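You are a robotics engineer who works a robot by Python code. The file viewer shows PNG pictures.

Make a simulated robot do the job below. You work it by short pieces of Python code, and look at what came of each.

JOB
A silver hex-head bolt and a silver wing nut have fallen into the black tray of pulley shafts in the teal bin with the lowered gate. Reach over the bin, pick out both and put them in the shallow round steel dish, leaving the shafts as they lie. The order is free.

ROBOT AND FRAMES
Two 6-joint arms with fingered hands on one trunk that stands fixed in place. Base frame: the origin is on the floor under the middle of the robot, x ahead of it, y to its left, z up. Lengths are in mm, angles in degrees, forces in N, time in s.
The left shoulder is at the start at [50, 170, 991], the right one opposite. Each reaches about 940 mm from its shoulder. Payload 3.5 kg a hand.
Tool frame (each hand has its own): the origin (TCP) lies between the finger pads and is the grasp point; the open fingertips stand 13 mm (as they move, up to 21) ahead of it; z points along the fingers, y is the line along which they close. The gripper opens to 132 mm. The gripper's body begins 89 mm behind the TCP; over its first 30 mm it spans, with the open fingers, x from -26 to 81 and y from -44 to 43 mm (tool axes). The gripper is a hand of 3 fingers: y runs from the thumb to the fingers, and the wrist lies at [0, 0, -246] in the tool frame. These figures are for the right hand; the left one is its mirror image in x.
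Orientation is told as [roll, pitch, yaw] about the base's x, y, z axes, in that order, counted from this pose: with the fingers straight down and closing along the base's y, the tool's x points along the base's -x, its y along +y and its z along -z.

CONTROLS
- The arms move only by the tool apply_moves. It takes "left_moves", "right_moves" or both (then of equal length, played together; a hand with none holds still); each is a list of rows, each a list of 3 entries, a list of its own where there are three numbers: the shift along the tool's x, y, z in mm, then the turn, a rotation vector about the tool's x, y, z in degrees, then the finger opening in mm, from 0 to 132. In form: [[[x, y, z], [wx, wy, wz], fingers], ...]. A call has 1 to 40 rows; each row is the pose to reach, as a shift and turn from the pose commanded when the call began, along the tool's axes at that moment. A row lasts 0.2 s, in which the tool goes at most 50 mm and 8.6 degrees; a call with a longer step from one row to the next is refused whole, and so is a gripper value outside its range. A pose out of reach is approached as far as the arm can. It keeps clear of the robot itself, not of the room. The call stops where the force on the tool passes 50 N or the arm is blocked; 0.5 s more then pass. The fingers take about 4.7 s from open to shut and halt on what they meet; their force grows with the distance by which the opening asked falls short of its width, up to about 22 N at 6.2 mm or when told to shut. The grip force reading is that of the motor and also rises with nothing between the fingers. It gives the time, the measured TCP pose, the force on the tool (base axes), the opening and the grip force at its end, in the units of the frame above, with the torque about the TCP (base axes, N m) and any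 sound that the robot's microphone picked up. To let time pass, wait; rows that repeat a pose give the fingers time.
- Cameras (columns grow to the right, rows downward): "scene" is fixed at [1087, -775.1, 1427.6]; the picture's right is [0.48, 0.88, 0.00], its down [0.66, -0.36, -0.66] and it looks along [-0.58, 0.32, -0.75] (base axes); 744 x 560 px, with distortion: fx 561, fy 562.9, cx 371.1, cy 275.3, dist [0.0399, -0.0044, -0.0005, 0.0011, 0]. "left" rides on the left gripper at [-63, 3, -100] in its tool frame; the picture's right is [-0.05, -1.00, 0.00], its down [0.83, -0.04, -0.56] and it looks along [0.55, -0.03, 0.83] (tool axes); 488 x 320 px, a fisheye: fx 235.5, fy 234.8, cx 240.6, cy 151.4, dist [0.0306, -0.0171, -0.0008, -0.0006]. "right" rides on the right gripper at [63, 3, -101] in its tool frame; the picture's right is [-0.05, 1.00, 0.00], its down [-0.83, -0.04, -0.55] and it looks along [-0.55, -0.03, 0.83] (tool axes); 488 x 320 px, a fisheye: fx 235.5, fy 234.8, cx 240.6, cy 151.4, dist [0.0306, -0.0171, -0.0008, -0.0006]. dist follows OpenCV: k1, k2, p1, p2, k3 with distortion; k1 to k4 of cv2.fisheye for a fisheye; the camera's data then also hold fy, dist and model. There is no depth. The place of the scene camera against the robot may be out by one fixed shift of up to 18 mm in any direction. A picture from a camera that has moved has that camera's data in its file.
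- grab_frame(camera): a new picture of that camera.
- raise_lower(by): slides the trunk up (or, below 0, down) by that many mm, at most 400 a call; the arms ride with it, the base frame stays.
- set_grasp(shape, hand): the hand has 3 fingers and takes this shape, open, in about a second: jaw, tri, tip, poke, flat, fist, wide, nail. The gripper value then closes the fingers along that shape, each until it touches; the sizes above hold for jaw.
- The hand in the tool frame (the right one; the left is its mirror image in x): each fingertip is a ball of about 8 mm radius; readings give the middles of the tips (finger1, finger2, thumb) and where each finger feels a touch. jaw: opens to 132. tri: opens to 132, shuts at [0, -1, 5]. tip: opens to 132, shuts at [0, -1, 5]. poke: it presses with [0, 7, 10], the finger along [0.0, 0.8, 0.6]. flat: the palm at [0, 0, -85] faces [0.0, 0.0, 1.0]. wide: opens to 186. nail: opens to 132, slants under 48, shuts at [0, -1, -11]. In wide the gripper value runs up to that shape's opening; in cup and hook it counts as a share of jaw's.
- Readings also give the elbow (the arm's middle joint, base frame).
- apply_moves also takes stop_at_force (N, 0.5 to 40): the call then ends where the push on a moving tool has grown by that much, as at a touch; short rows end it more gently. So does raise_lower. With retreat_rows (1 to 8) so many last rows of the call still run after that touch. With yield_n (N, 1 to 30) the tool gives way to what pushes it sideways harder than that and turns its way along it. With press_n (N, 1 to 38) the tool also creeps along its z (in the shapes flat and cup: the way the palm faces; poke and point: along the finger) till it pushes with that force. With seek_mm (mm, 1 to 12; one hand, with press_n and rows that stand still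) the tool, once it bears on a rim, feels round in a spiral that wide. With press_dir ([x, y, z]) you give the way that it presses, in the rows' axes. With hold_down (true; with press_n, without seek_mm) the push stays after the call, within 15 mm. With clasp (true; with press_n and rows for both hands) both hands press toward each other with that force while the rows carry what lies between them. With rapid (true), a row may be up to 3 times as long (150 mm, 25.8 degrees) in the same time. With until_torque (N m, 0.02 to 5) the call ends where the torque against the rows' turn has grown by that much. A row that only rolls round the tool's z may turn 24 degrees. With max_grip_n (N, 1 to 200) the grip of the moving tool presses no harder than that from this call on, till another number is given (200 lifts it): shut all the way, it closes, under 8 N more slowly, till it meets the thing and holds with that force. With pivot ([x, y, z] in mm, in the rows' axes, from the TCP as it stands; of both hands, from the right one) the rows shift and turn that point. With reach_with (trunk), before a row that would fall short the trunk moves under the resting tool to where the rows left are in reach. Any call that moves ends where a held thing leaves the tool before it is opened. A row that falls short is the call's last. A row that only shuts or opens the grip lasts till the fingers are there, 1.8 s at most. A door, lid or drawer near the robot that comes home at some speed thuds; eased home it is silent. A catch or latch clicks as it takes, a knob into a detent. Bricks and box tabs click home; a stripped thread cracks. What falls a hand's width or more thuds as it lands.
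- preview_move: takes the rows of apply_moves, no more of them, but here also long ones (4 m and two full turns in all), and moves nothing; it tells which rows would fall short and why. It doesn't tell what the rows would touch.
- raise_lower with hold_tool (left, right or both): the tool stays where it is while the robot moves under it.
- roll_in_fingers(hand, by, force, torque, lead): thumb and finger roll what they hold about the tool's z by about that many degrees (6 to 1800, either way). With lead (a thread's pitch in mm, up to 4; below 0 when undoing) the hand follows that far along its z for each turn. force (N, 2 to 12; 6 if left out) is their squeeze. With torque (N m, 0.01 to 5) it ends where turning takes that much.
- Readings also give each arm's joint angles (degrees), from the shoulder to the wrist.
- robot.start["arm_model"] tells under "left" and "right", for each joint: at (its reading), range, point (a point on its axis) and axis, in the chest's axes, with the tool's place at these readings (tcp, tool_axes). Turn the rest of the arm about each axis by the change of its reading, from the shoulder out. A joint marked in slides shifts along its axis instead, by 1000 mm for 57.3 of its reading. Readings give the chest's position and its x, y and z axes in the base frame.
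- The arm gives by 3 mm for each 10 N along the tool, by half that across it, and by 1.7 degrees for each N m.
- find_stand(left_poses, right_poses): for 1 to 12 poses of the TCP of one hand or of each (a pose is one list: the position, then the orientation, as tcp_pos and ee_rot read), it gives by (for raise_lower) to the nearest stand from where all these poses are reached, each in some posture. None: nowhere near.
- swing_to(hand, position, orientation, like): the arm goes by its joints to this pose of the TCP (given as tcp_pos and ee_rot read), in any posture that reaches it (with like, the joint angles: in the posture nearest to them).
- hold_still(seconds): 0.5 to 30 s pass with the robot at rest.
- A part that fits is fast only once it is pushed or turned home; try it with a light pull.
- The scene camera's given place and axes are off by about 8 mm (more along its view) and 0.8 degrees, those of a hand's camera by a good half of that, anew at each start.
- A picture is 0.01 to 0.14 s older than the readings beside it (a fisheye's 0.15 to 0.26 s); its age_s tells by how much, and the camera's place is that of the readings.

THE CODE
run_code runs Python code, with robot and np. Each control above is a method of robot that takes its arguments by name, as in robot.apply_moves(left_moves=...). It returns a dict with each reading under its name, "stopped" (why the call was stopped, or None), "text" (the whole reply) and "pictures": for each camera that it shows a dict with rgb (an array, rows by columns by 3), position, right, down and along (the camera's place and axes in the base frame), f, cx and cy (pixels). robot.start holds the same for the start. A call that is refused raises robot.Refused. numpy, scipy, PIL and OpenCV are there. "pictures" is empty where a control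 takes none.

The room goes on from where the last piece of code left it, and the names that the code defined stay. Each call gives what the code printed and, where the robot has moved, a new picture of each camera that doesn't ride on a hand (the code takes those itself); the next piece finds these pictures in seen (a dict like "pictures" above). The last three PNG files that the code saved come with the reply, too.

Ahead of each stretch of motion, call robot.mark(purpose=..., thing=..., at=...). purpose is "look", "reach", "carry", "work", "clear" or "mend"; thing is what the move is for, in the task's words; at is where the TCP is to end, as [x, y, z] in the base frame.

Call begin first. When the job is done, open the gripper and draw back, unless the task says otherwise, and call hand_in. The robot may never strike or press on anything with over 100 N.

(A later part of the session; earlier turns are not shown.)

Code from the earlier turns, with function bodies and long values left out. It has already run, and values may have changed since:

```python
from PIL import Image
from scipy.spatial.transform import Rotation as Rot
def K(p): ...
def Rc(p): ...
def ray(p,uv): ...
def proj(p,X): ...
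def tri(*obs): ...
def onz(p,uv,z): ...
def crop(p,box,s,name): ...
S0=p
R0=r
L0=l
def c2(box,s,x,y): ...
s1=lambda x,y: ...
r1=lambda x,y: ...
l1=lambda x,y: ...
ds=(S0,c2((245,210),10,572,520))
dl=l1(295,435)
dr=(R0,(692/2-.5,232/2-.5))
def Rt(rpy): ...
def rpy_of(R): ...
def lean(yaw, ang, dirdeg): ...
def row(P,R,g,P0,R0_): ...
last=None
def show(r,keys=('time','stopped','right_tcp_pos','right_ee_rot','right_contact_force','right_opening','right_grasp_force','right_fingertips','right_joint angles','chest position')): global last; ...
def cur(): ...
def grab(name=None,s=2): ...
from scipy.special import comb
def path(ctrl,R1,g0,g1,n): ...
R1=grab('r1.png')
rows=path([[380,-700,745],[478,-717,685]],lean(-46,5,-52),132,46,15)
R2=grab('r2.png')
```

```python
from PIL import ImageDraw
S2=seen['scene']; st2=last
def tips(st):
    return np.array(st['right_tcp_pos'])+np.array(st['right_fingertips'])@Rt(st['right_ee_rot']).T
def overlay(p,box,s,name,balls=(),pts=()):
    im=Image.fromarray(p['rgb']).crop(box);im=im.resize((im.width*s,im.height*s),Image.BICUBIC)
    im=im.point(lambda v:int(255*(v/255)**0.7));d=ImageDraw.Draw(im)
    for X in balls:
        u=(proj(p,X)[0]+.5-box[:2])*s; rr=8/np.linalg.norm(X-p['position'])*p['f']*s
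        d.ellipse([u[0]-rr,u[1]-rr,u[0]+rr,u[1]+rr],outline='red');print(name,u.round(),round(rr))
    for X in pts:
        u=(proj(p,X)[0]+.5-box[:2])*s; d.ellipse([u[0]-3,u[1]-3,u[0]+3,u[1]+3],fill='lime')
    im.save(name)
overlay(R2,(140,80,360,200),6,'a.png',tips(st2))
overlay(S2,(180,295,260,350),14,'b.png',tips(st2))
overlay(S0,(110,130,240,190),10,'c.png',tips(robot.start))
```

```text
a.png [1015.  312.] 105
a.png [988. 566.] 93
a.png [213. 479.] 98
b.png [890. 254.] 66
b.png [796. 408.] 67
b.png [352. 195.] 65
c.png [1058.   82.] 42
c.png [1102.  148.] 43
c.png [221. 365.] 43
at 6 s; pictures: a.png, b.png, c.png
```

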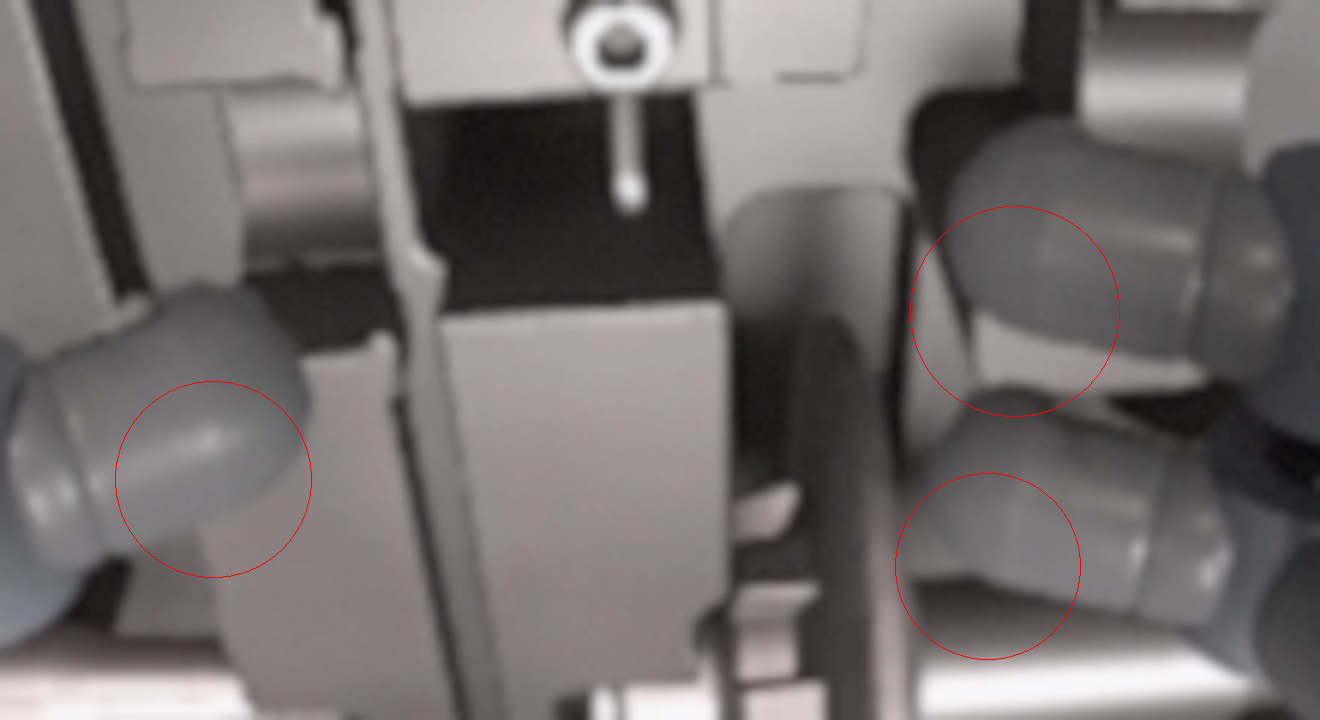

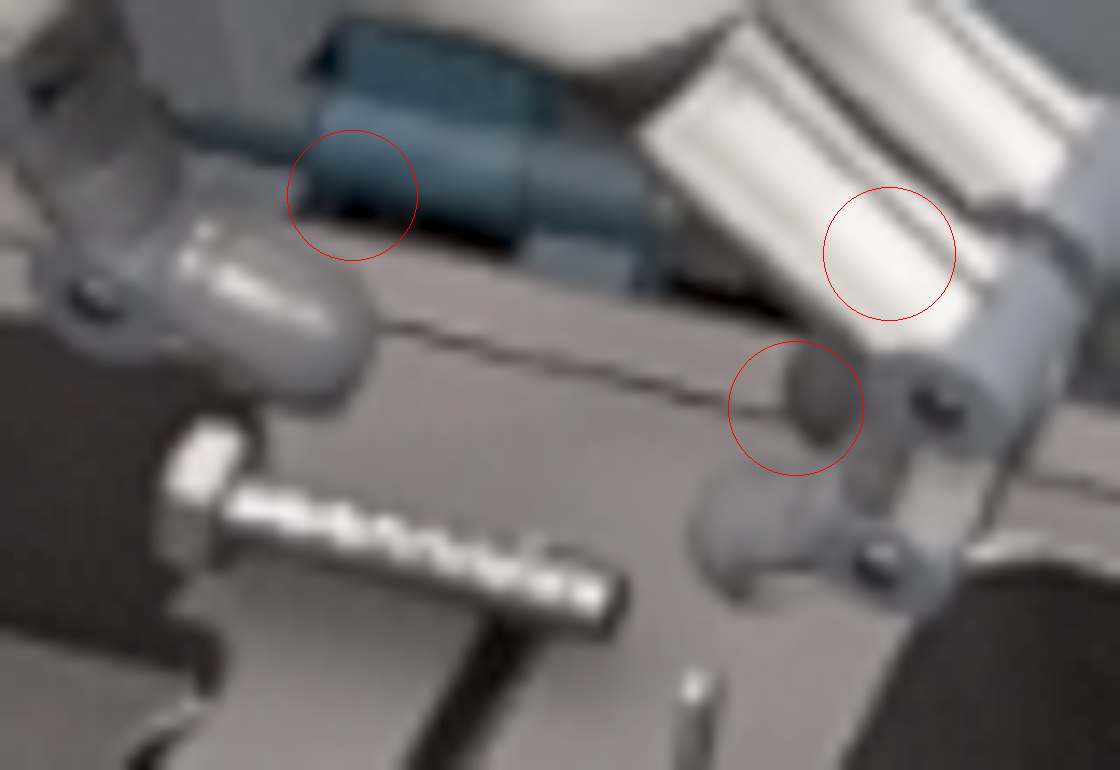

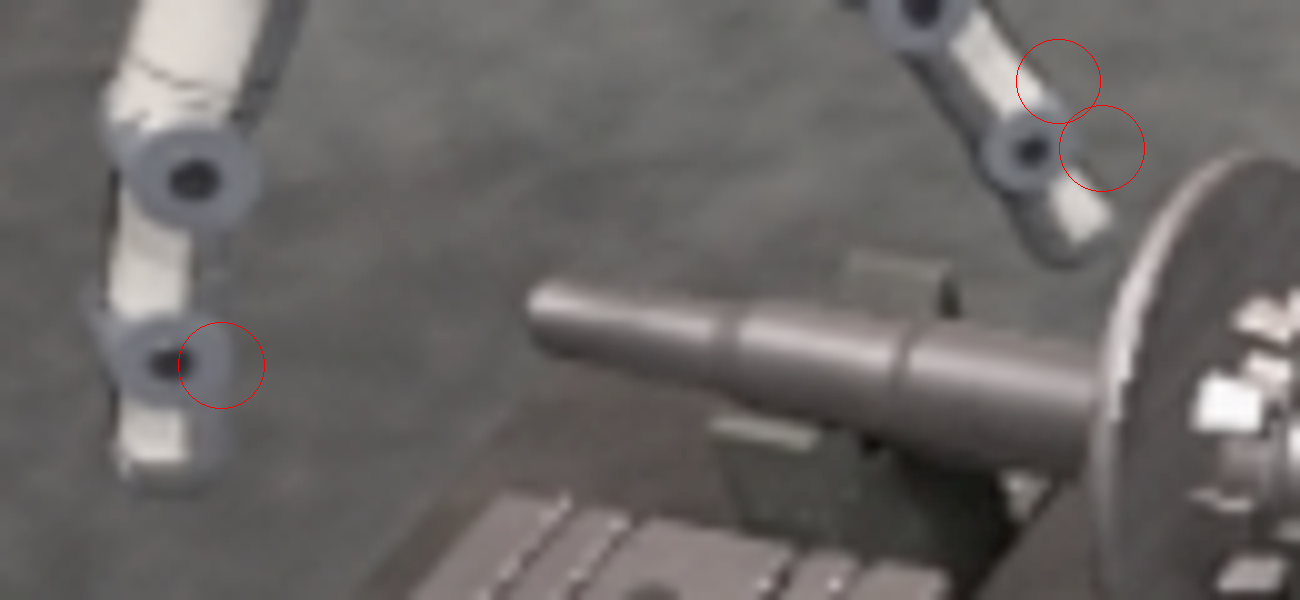

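```python
from scipy.optimize import least_squares
r1b=lambda x,y:(R1,c2((185,190),12,x,y))
r2a=lambda x,y:(R2,c2((120,20),7,x,y))
r2b=lambda x,y:(R2,c2((140,80),6,x,y))
s2b=lambda x,y:(S2,c2((180,295),14,x,y))
s0c=lambda x,y:(S0,c2((110,130),10,x,y))
for q in (S0,S2): q['id']=0
for q in (R0,R1,R2): q['id']=1
L0['id']=2
PT={'nut':[s1(672,643),r1(588,652),r1b(493,578),r2a(865,474),l1(935,50)],
'w1':[s1(700,540),r1(660,645),r1b(578,585),r2a(857,365)],
'w2':[s1(617,688),r1(527,742),r1b(430,678),r2a(875,642)],
'btip':[s1(640,478),r2a(632,203),r1(622,460),r1b(537,395)],
'bhead':[s1(342,402),r2a(125,288)],
'cR':[s1(718,742),r2a(972,520)],
'cL':[s1(498,685),r2a(608,540),r1b(272,462),r1(400,555)],
'nR':[s1(622,912),r2b(722,303),r1b(372,685),r1(478,785)],
'nL':[s1(400,858),r2b(442,318),r1b(128,568),r1(275,665)],
'pL':[s1(312,603),r2a(293,522),r1b(78,325)],
'dish':[ds,dl,dr]}
t2=tips(st2);t0=tips(robot.start)
KN=[(r2b(1052,232),t2[0],1.5),(r2b(1012,494),t2[1],1.5),(r2b(205,392),t2[2],1.5),
(s2b(308,335),t2[2],.6),(s2b(757,532),t2[1],.6),(s2b(850,385),t2[0],.8),(s0c(178,450),t0[2],.8),(s0c(1068,222),t0[1],.8)]
def cor(p,c=None):
    c=(CAL if c is None else c)[p.get('id',0 if p['model']!='fisheye' else 1)];q=dict(p);R=Rc(p)
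    q['position']=p['position']+R@c[:3];R=R@Rot.from_rotvec(np.radians(c[3:])).as_matrix()
    q['right'],q['down'],q['along']=R.T;return q
def ba():
    global CAL,X
    names=list(PT)
    def res(v):
        c=v[:18].reshape(3,6);P=v[18:].reshape(-1,3);o=[]
        for n,x in zip(names,P):
            for p,uv in PT[n]: o+=list((proj(cor(p,c),x)[0]-uv)/.6)
        for (p,uv),x,sg in KN: o+=list((proj(cor(p,c),x)[0]-uv)/sg)
        o+=list((c/np.array([[10]*3+[.7]*3,[3.5]*3+[.45]*3,[3.5]*3+[.45]*3])).ravel())
        return np.array(o)
    s=least_squares(res,np.r_[np.zeros(18),np.ravel([tri(*PT[n])[0] for n in names])])
    CAL=s.x[:18].reshape(3,6);X=dict(zip(names,s.x[18:].reshape(-1,3)))
    sd=np.sqrt(np.diag(np.linalg.inv(s.jac.T@s.jac)))
    print(CAL.round(2));print('rms',np.sqrt(np.mean(s.fun**2)),'max',np.abs(s.fun).max())
    for i,n in enumerate(names): print(n,X[n].round(1),sd[18+3*i:21+3*i].round(1))
    print(s.fun[-18-2*len(KN):-18].round(1))
ba()
overlay(cor(R0),(80,70,420,180),4,'a.png',t0)
overlay(cor(R2),(140,80,360,200),6,'b.png',t2)
```

```text
[[-0.46 -1.28 12.07  0.73  0.13  0.35]
 [-0.32  5.3   5.33 -0.46 -0.33 -0.12]
 [-0.25  0.38  0.42  0.07 -0.08  0.33]]
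rms 0.5902444791658393 max 1.726453343666634
nut [ 480.7 -721.8  618.9] [0.7 0.6 1.3]
w1 [ 469.7 -710.3  628.5] [0.7 0.6 1.2]
w2 [ 491.6 -732.5  628.2] [0.7 0.6 1.2]
btip [ 443.6 -714.4  617.1] [0.7 0.6 1.3]
bhead [ 405.6 -754.   620. ] [0.9 1.  1.9]
cR [ 496.4 -721.   609.2] [0.7 0.7 1.5]
cL [ 466.6 -750.4  609.5] [0.7 0.7 1.3]
nR [ 521.  -745.3  610. ] [0.8 0.7 1.3]
nL [ 492.1 -775.2  609.1] [0.7 0.7 1.3]
pL [ 435.9 -771.5  611.1] [0.7 0.7 1.3]
dish [ 330.2 -515.   603.1] [1.3 1.3 1.8]
[-0.5 -1.1  0.6  0.4  0.1  1.  -0.2 -0.7 -0.   1.3  0.2  0.  -0.1 -0.2
  0.   0.3]
a.png [1210.  140.] 56
a.png [1176.  288.] 53
a.png [122. 261.] 53
b.png [1047.  222.] 109
b.png [1018.  497.] 97
b.png [206. 401.] 103
at 6 s; pictures: a.png, b.png
```

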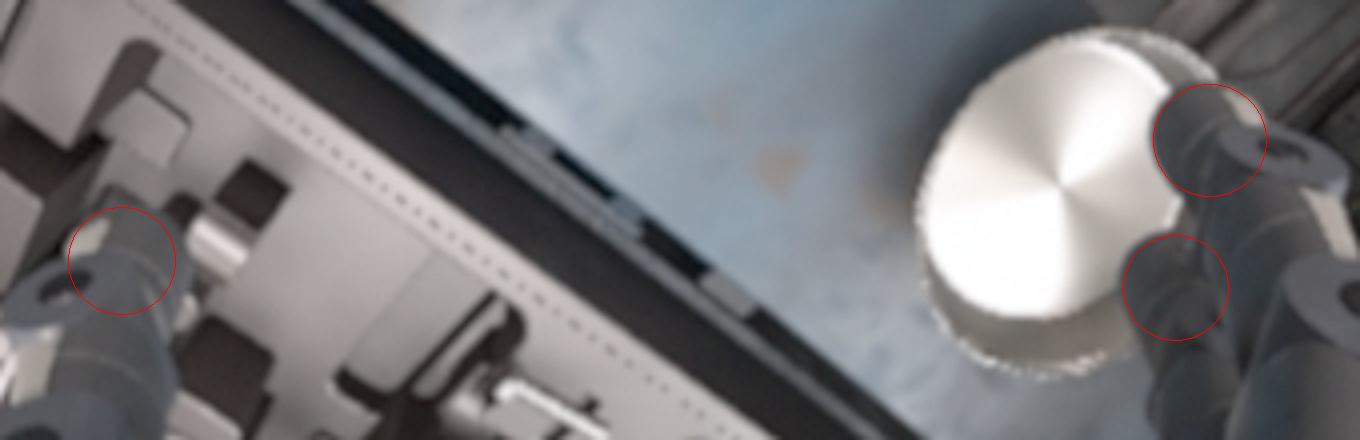

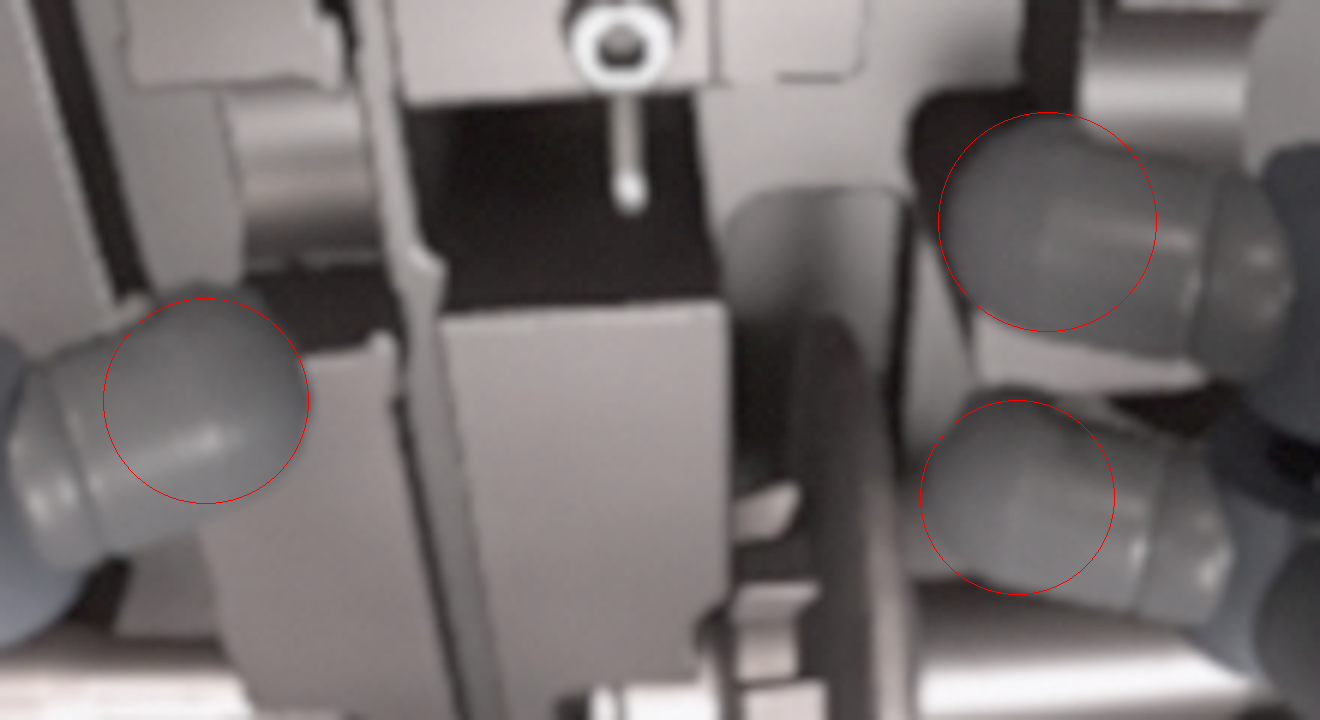

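```python
Rn=lean(-45.4,3,-45.4)
Gn=np.array([480.7,-721.6,620.0])+Rn@np.array([0,-1.9,11])
print(Gn)
robot.mark(purpose='reach',thing='silver wing nut',at=Gn.round(1).tolist())
rows=path([Gn+[0,0,22]],Rn,46,26,6)
show(robot.apply_moves(right_moves=rows)); st3=last
R3=grab();R3['id']=1
S3=robot.grab_frame(camera='scene')['pictures']['scene'];S3['id']=0
overlay(cor(R3),(130,60,350,200),6,'a.png',tips(last),list(X.values()))
overlay(cor(S3),(180,310,260,375),14,'b.png',tips(last),list(X.values()))
print(tips(last))
```

```text
[ 479.75137688 -723.344001    609.01507512]
time 8.7
stopped None
right_tcp_pos [479.2, -721.4, 630.6]
right_ee_rot [-0.4, -3.0, -45.6]
right_contact_force [0.1, -0.3, 0.9]
right_opening 25.7
right_grasp_force 0.1
right_fingertips [[12.4, 21.0, -11.2], [-12.1, 21.1, -10.9], [-0.5, -21.5, -11.5]]
right_joint angles [52.1, 89.0, 0.0, 15.2, 0.0, -86.0, -96.5]
chest position [0.0, -2.0, 888.5]
a.png [999. 340.] 113
a.png [977. 618.] 100
a.png [418. 522.] 106
b.png [829. 461.] 64
b.png [738. 620.] 65
b.png [456. 458.] 63
[[ 485.19075164 -697.39209647  640.98900682]
 [ 502.38997102 -714.81543204  641.97095902]
 [ 463.81933729 -736.30735281  642.26001916]]
at 9 s; pictures: scene, a.png, b.png
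```

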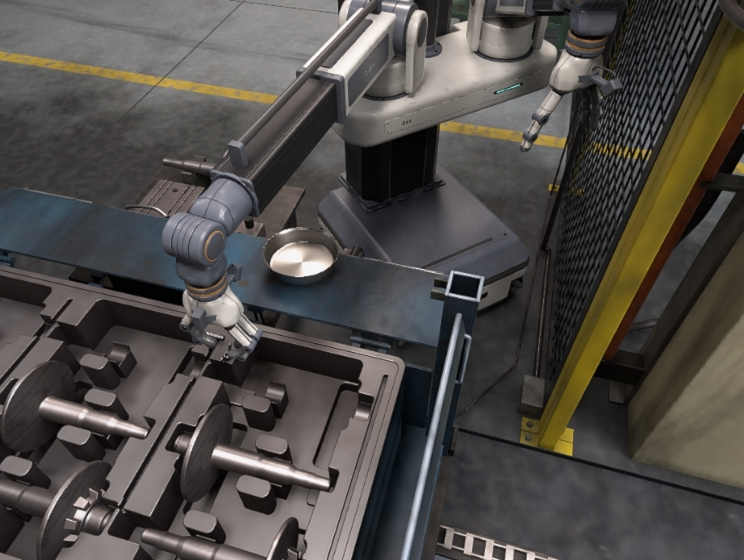

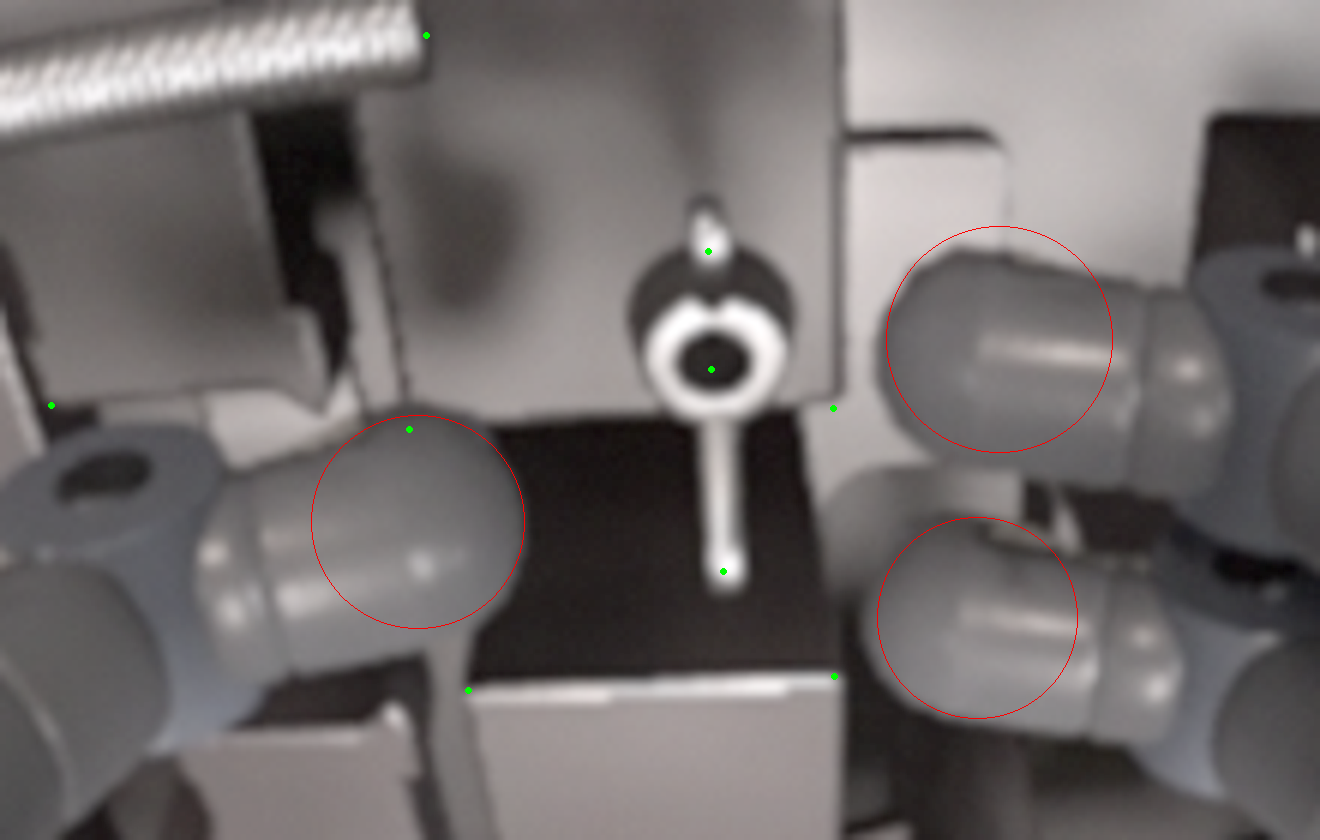

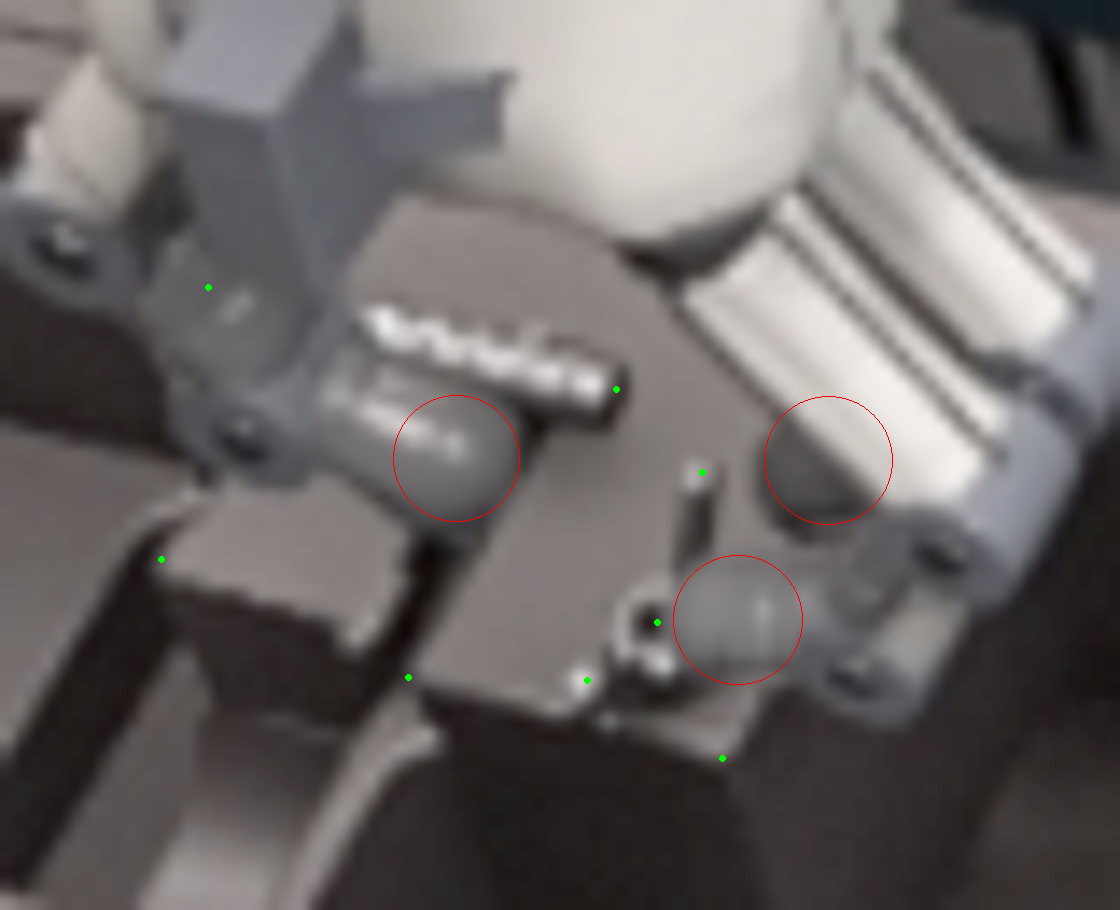

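```python
rows=path([Gn+[0,0,-0.3]],Rn,26,26,5)
show(robot.apply_moves(right_moves=rows,stop_at_force=3))
R4=grab();R4['id']=1
overlay(cor(R4),(130,60,350,200),6,'a.png',tips(last),list(X.values()))
print(tips(last)); P,R=cur()
for n in ('nut','w1','w2'): print(n,(R.T@(X[n]-P)).round(1))
```

```text
time 10.1
stopped None
right_tcp_pos [479.9, -724.5, 610.3]
right_ee_rot [0.4, -3.1, -45.1]
right_contact_force [-1.2, -0.2, -0.3]
right_opening 25.7
right_grasp_force 0.0
right_fingertips [[12.4, 21.0, -11.2], [-12.1, 21.1, -10.9], [-0.5, -21.5, -11.5]]
right_joint angles [52.5, 87.3, 0.0, 15.4, 0.7, -84.2, -97.4]
chest position [0.1, -2.1, 888.5]
a.png [983. 357.] 114
a.png [962. 635.] 101
a.png [399. 538.] 107
[[ 485.54626954 -700.5270548   620.95915282]
 [ 502.89855708 -717.79538676  621.98522714]
 [ 464.53336953 -739.65143047  621.66005382]]
nut [ 0.9  2.6 -8.6]
w1 [ 16.2   3.  -19.1]
w2 [-14.9   2.8 -17.1]
at 10 s; pictures: scene, a.png
```

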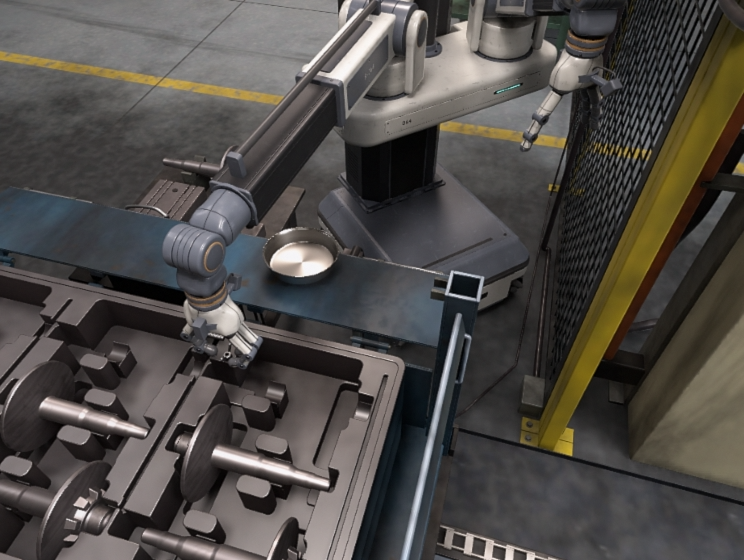

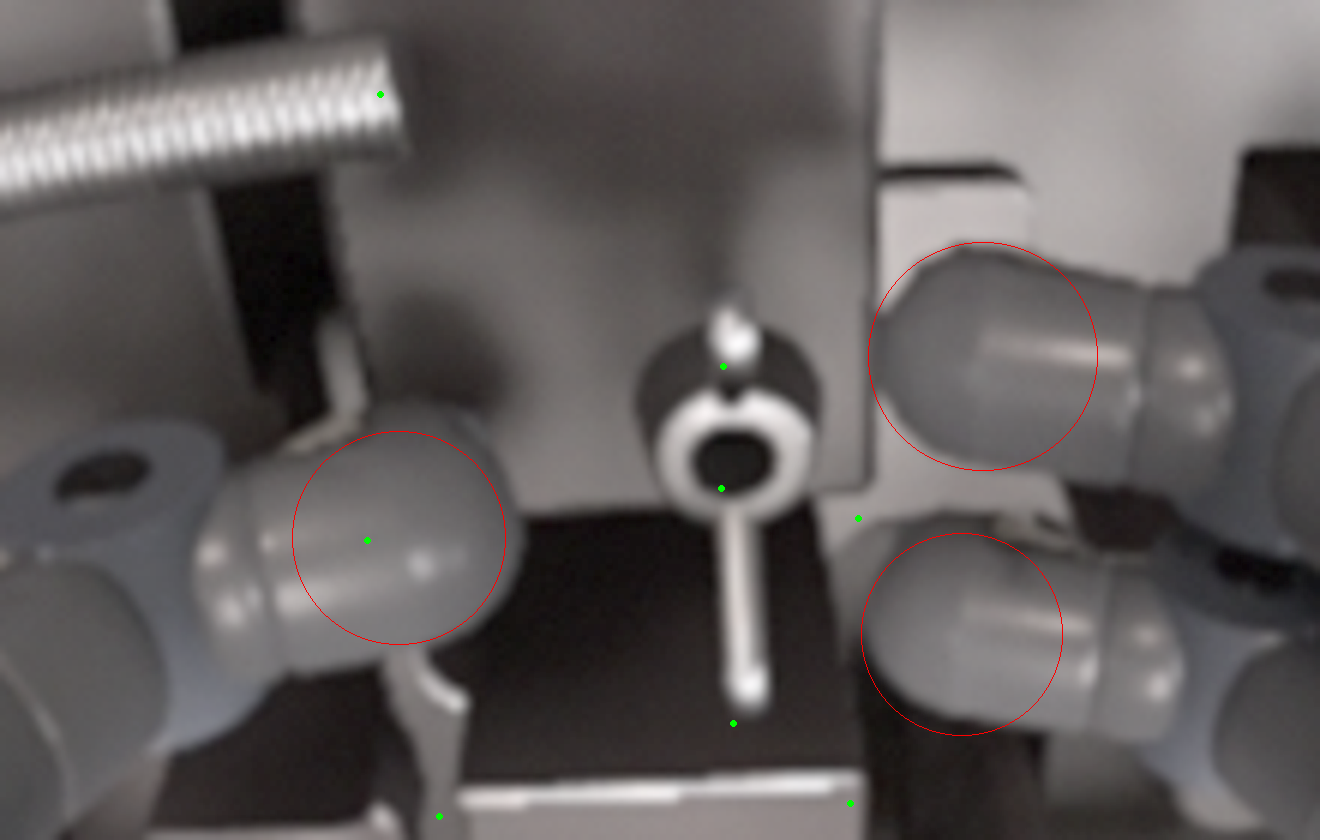

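```python
g=robot.grab_frame(camera='right');print(g['text'],g.keys())
R4=g['pictures']['right'];R4['id']=1
# camera-in-tool from the start, when all was at rest
Rs=Rt(robot.start['right_ee_rot']);Ps=np.array(robot.start['right_tcp_pos'])
cT=Rs.T@(R0['position']-Ps);cR_=Rs.T@Rc(R0);print(cT)
def pose_from(p):
    R=Rc(p)@cR_.T;R=Rot.from_matrix(R).as_matrix();return p['position']-R@cT,R
for q in (R1,R2,R3,R4):
    P,R=pose_from(q);print(P.round(1),rpy_of(R).round(1))
overlay(cor(R4),(130,60,350,200),6,'a.png',P+np.array(last['right_fingertips'])@R.T,list(X.values()))
overlay(cor(seen['scene']),(180,315,260,380),14,'b.png')
```

```text
taken dict_keys(['stopped', 'text', 'taken', 'pictures'])
[  62.60461704    2.59073833 -100.6       ]
[ 221.1 -682.7  741.1] [-0.  -0.1 -0.1]
[ 476.5 -716.7  687.2] [ -0.5  -4.9 -46. ]
[ 478.1 -722.6  630.8] [ -0.5  -3.  -45.7]
[ 479.4 -724.3  609.3] [  0.2  -3.2 -45.2]
a.png [978. 343.] 113
a.png [958. 621.] 100
a.png [398. 525.] 106
at 10 s; pictures: a.png, b.png
```

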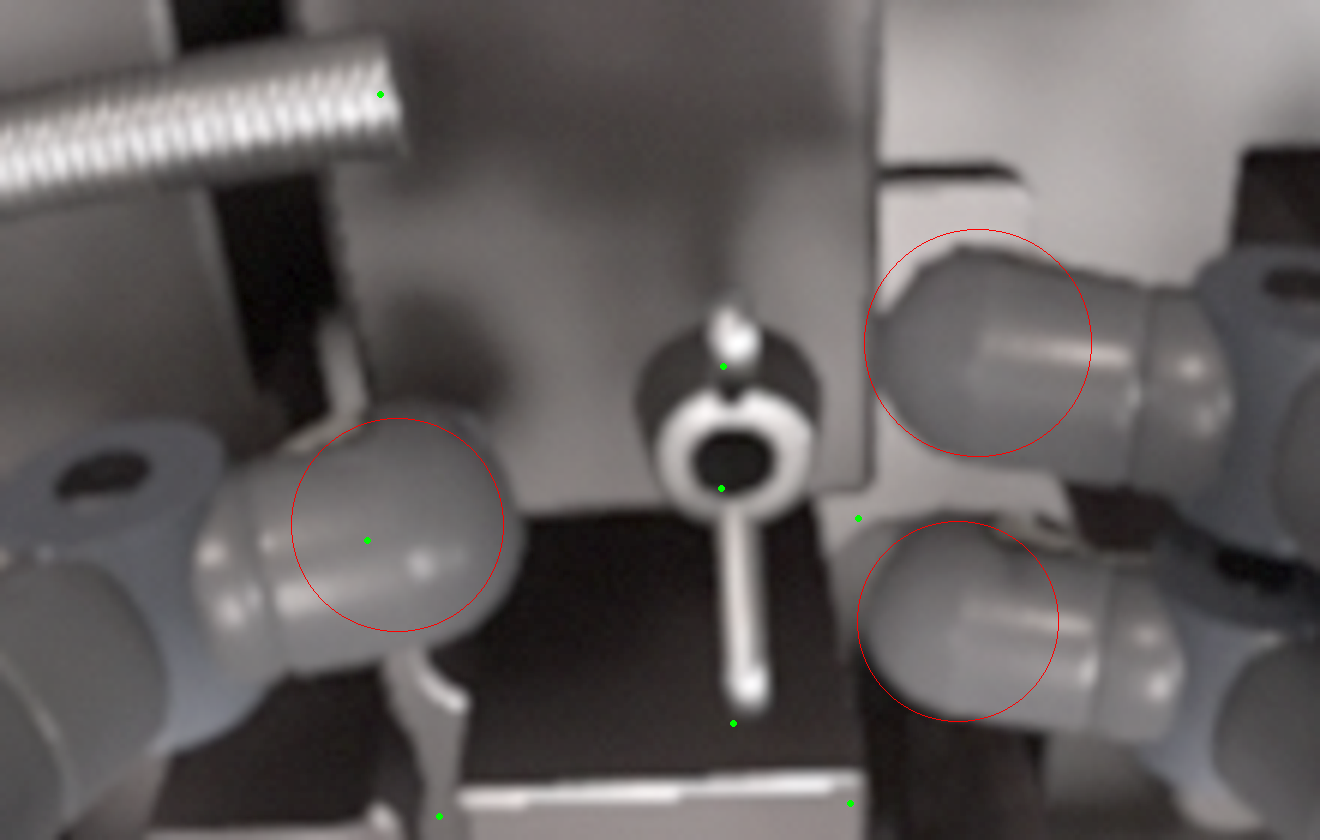

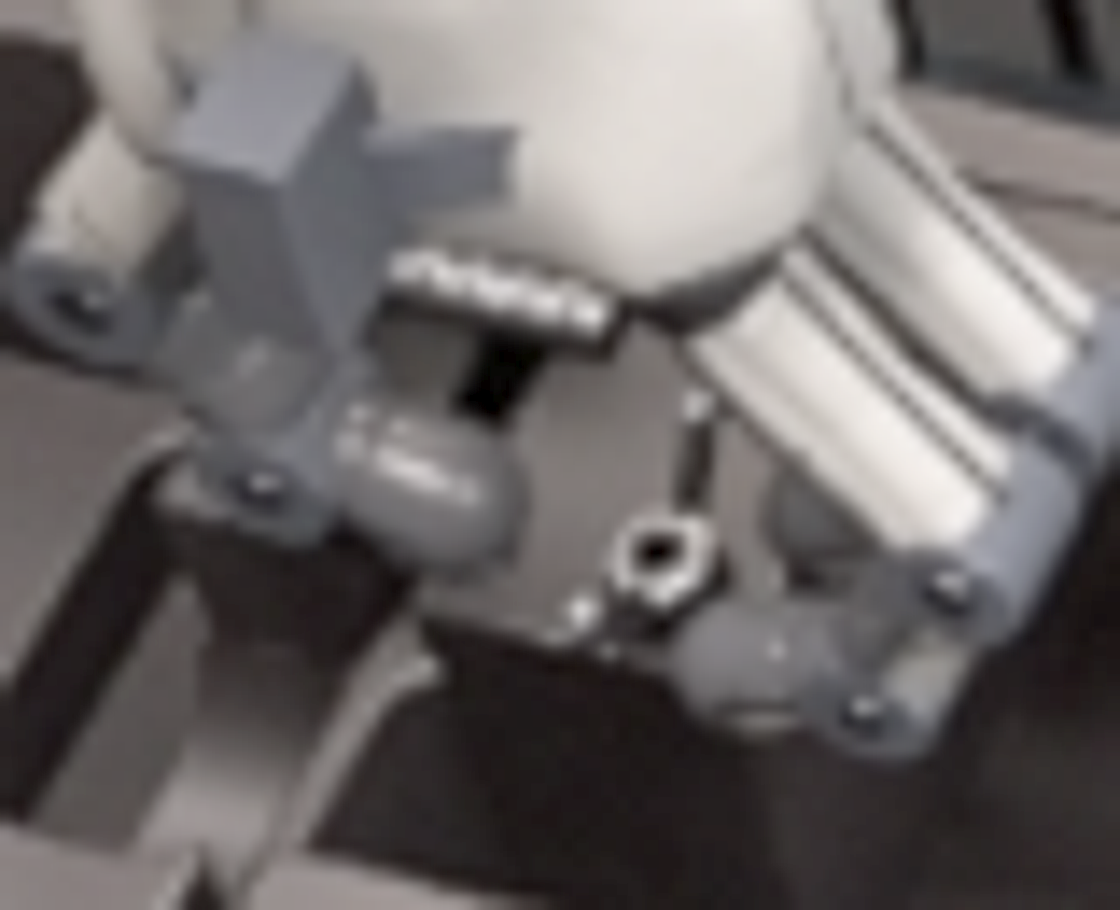

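```python
import time
time.sleep(0.4)
R4=grab();R4['id']=1
P,R=pose_from(R4);print(P.round(1),rpy_of(R).round(1))
overlay(cor(R4),(130,60,350,200),6,'a.png',P+np.array(last['right_fingertips'])@R.T,list(X.values()))
```

```text
[ 479.4 -724.3  609.3] [  0.2  -3.2 -45.2]
a.png [978. 343.] 113
a.png [958. 621.] 100
a.png [398. 525.] 106
at 10 s; pictures: a.png
```

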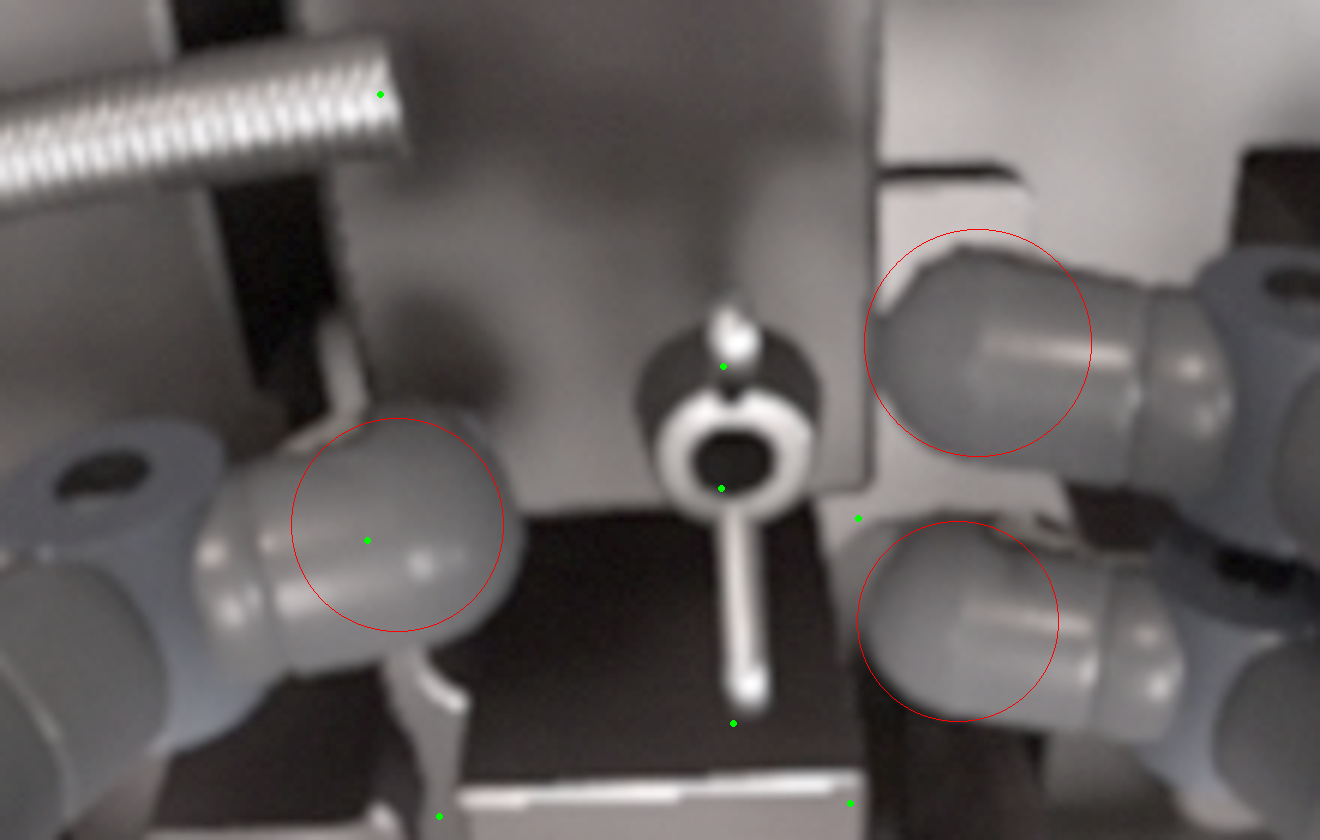

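```python
S4=robot.grab_frame(camera='scene')['pictures']['scene'];S4['id']=0
a=lambda x,y:(cor(R4),c2((130,60),6,x,y)); b=lambda x,y:(cor(S4),c2((180,315),14,x,y))
N,e=tri(a(733,460),b(658,552));print(N,e)
for n,o in dict(thumb=(a(415,528),b(462,497)),f2=(a(968,628),b(738,662)),f1=(a(990,360),b(832,510)),w1=(a(735,342),b(698,405)),w2=(a(748,687),b(582,610))).items():
    x,e=tri(*o);print(n,x,e,(Rt([0,0,-45.4]).T@(x-N)).round(1))
```

```text
[ 480.1 -720.9  617.4] [0.9, 0.9]
thumb [ 464.4 -739.1  621.8] [1.1, 1.1] [ -1.9 -24.   -4.4]
f2 [ 502.9 -718.1  621.5] [0.8, 0.8] [-14.   18.2  -4.1]
f1 [ 486.5 -700.9  620.3] [0.4, 0.4] [ 9.7 18.6 -2.9]
w1 [ 469.3 -709.9  627.2] [0.9, 0.9] [15.4  0.  -9.8]
w2 [ 490.7 -731.7  626.4] [1.4, 1.4] [-15.1  -0.   -9. ]
at 10 s; pictures: none, as the robot has not moved
```

```python
show(robot.apply_moves(right_moves=[[[1,0,1.9],[0,0,0],26],[[2.0,0.2,3.8],[0,0,0],26]],stop_at_force=3))
if last['stopped'] is None:
    show(robot.apply_moves(right_moves=[[[0,0,0],[0,0,0],0]],max_grip_n=6))
    print(last['text'])
R5=grab();S5=robot.grab_frame(camera='scene')['pictures']['scene']
overlay(cor(R5),(130,60,350,200),6,'a.png')
overlay(cor(S5),(180,315,260,380),14,'b.png')
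```

```text
time 10.9
stopped None
right_tcp_pos [478.7, -723.7, 606.8]
right_ee_rot [0.3, -3.2, -45.1]
right_contact_force [0.3, -0.8, 2.0]
right_opening 26.0
right_grasp_force 0.0
right_fingertips [[12.4, 21.0, -11.2], [-12.1, 21.1, -10.9], [-0.9, -21.6, -12.8]]
right_joint angles [52.5, 87.0, 0.0, 15.3, 0.7, -83.9, -97.4]
chest position [0.0, -2.0, 888.6]
right_touch [None, None, [2.5, -18.9, -3.7]]
time 13.6
stopped None
right_tcp_pos [478.2, -723.2, 606.2]
right_ee_rot [0.3, -3.0, -45.1]
right_contact_force [0.8, 1.6, 0.7]
right_opening 15.7
right_grasp_force 5.9
right_fingertips [[11.8, 19.3, -10.7], [-12.5, 17.0, -11.6], [-0.5, -9.7, -13.0]]
right_joint angles [52.4, 87.0, 0.0, 15.3, 0.7, -83.9, -97.4]
chest position [0.1, -1.9, 888.5]
right_touch [[11.2, 13.7, -3.8], None, None]
time: 13.6
left_tcp_pos: [482.4, -51.6, 839.3]
left_ee_rot: [0.1, 0.1, -0.1]
left_contact_force: [0.1, -0.5, 0.2]
left_mean force: [0.09, 0.12, -0.03]
left_ft_torque: [0.0, 0.01, -0.02]
left_opening: 131.8
left_grasp_force: 0.0
left_shape: jaw
left_fingertips: [[-12.3, 74.1, 5.2], [12.1, 74.3, 4.8], [0.2, -74.8, 4.1]]
left_joint angles: [-27.3, 112.0, 0.0, 5.9, 0.0, -112.0, 117.3]
left_elbow: [396.9, -8.7, 1051.6]
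right_tcp_pos: [478.2, -723.2, 606.2]
right_ee_rot: [0.3, -3.0, -45.1]
right_contact_force: [0.8, 1.6, 0.7]
right_mean force: [-0.01, 0.01, 2.1]
right_ft_torque: [0.0, -0.02, -0.01]
right_opening: 15.7
right_grasp_force: 5.9
right_shape: nail
right_fingertips: [[11.8, 19.3, -10.7], [-12.5, 17.0, -11.6], [-0.5, -9.7, -13.0]]
right_touch: [[11.2, 13.7, -3.8], -, -]
right_joint angles: [52.4, 87.0, 0.0, 15.3, 0.7, -83.9, -97.4]
right_elbow: [406.3, -634.1, 856.9]
right joints allow a turn about the tool's z of: [270.0, -70.0]
trunk travel left (down, up): [-376.0, 334.0]
chest position: [0.1, -1.9, 888.5]
chest axes: [[1.0, 0.0001, -0.0008], [-0.0001, 1.0, 0.0009], [0.0008, -0.0009, 1.0]]
at 14 s; pictures: scene, a.png, b.png
```

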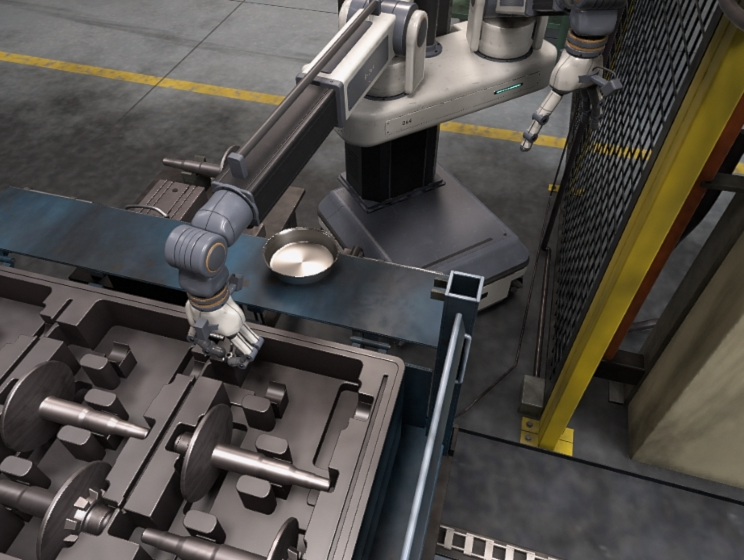

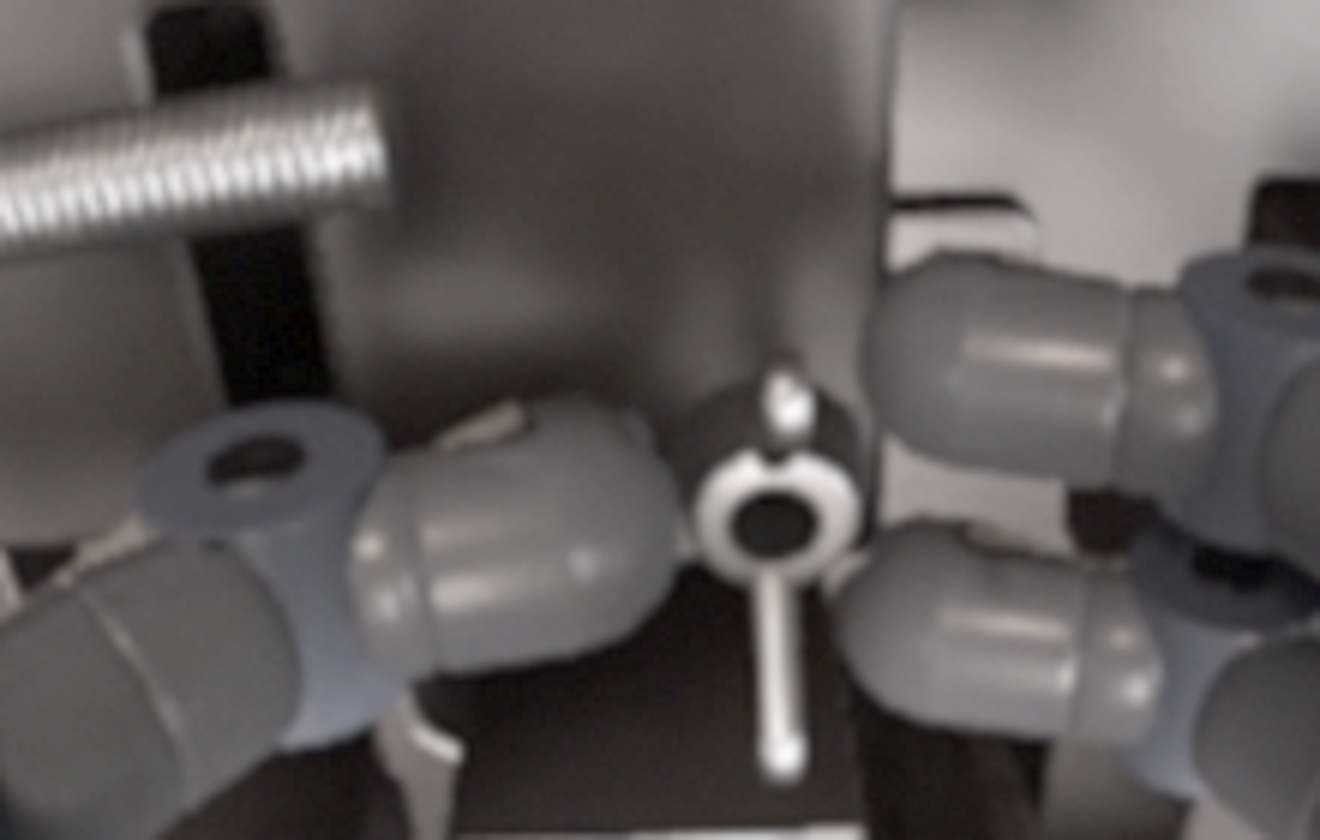

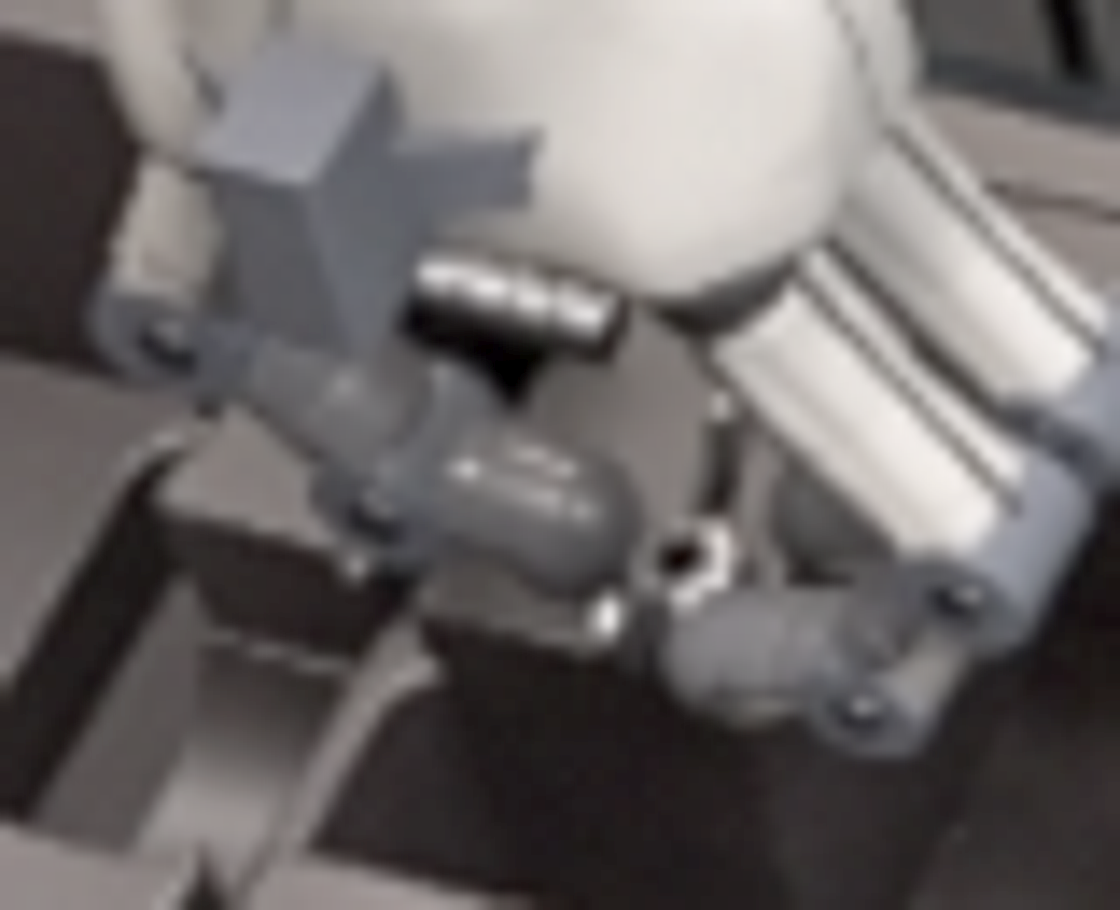

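```python
P,R=cur()
robot.mark(purpose='mend',thing='silver wing nut',at=(P+R@np.array([0,3.5,-3.5])).round(1).tolist())
show(robot.apply_moves(right_moves=[[[0,0,0],[0,0,0],23],[[0,2,-1.7],[-0.7,0,0],23],[[0,3.5,-3.5],[-1.5,0,0],23]]))
show(robot.apply_moves(right_moves=[[[0,0,0],[0,0,0],0]],max_grip_n=6))
print(last.get('right_mean force'))
R5=grab();S5=robot.grab_frame(camera='scene')['pictures']['scene']
overlay(cor(R5),(130,60,350,200),6,'a.png')
overlay(cor(S5),(180,315,260,380),14,'b.png')
```

```text
time 15.1
stopped None
right_tcp_pos [481.8, -721.7, 609.1]
right_ee_rot [1.5, -3.1, -45.2]
right_contact_force [0.9, -1.4, -0.6]
right_opening 23.2
right_grasp_force 0.0
right_fingertips [[12.0, 20.3, -10.5], [-11.6, 19.1, -10.4], [-0.2, -22.2, -11.9]]
right_joint angles [52.7, 87.2, 0.0, 15.3, 2.0, -84.3, -97.7]
chest position [0.1, -2.1, 888.5]
time 16.6
stopped None
right_tcp_pos [481.9, -721.6, 609.0]
right_ee_rot [1.6, -3.1, -45.3]
right_contact_force [0.7, -0.1, -0.5]
right_opening 3.2
right_grasp_force 5.8
right_fingertips [[11.6, 7.5, -11.1], [-11.6, 8.2, -11.0], [0.4, -12.7, -12.4]]
right_joint angles [52.7, 87.2, 0.0, 15.3, 2.0, -84.3, -97.7]
chest position [0.1, -2.1, 888.5]
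right_touch [[11.6, 1.0, -9.7], [-10.9, 1.4, -9.8], [-0.5, -5.8, -10.5]]
[0.01, 0.09, -0.04]
at 17 s; pictures: scene, a.png, b.png
```

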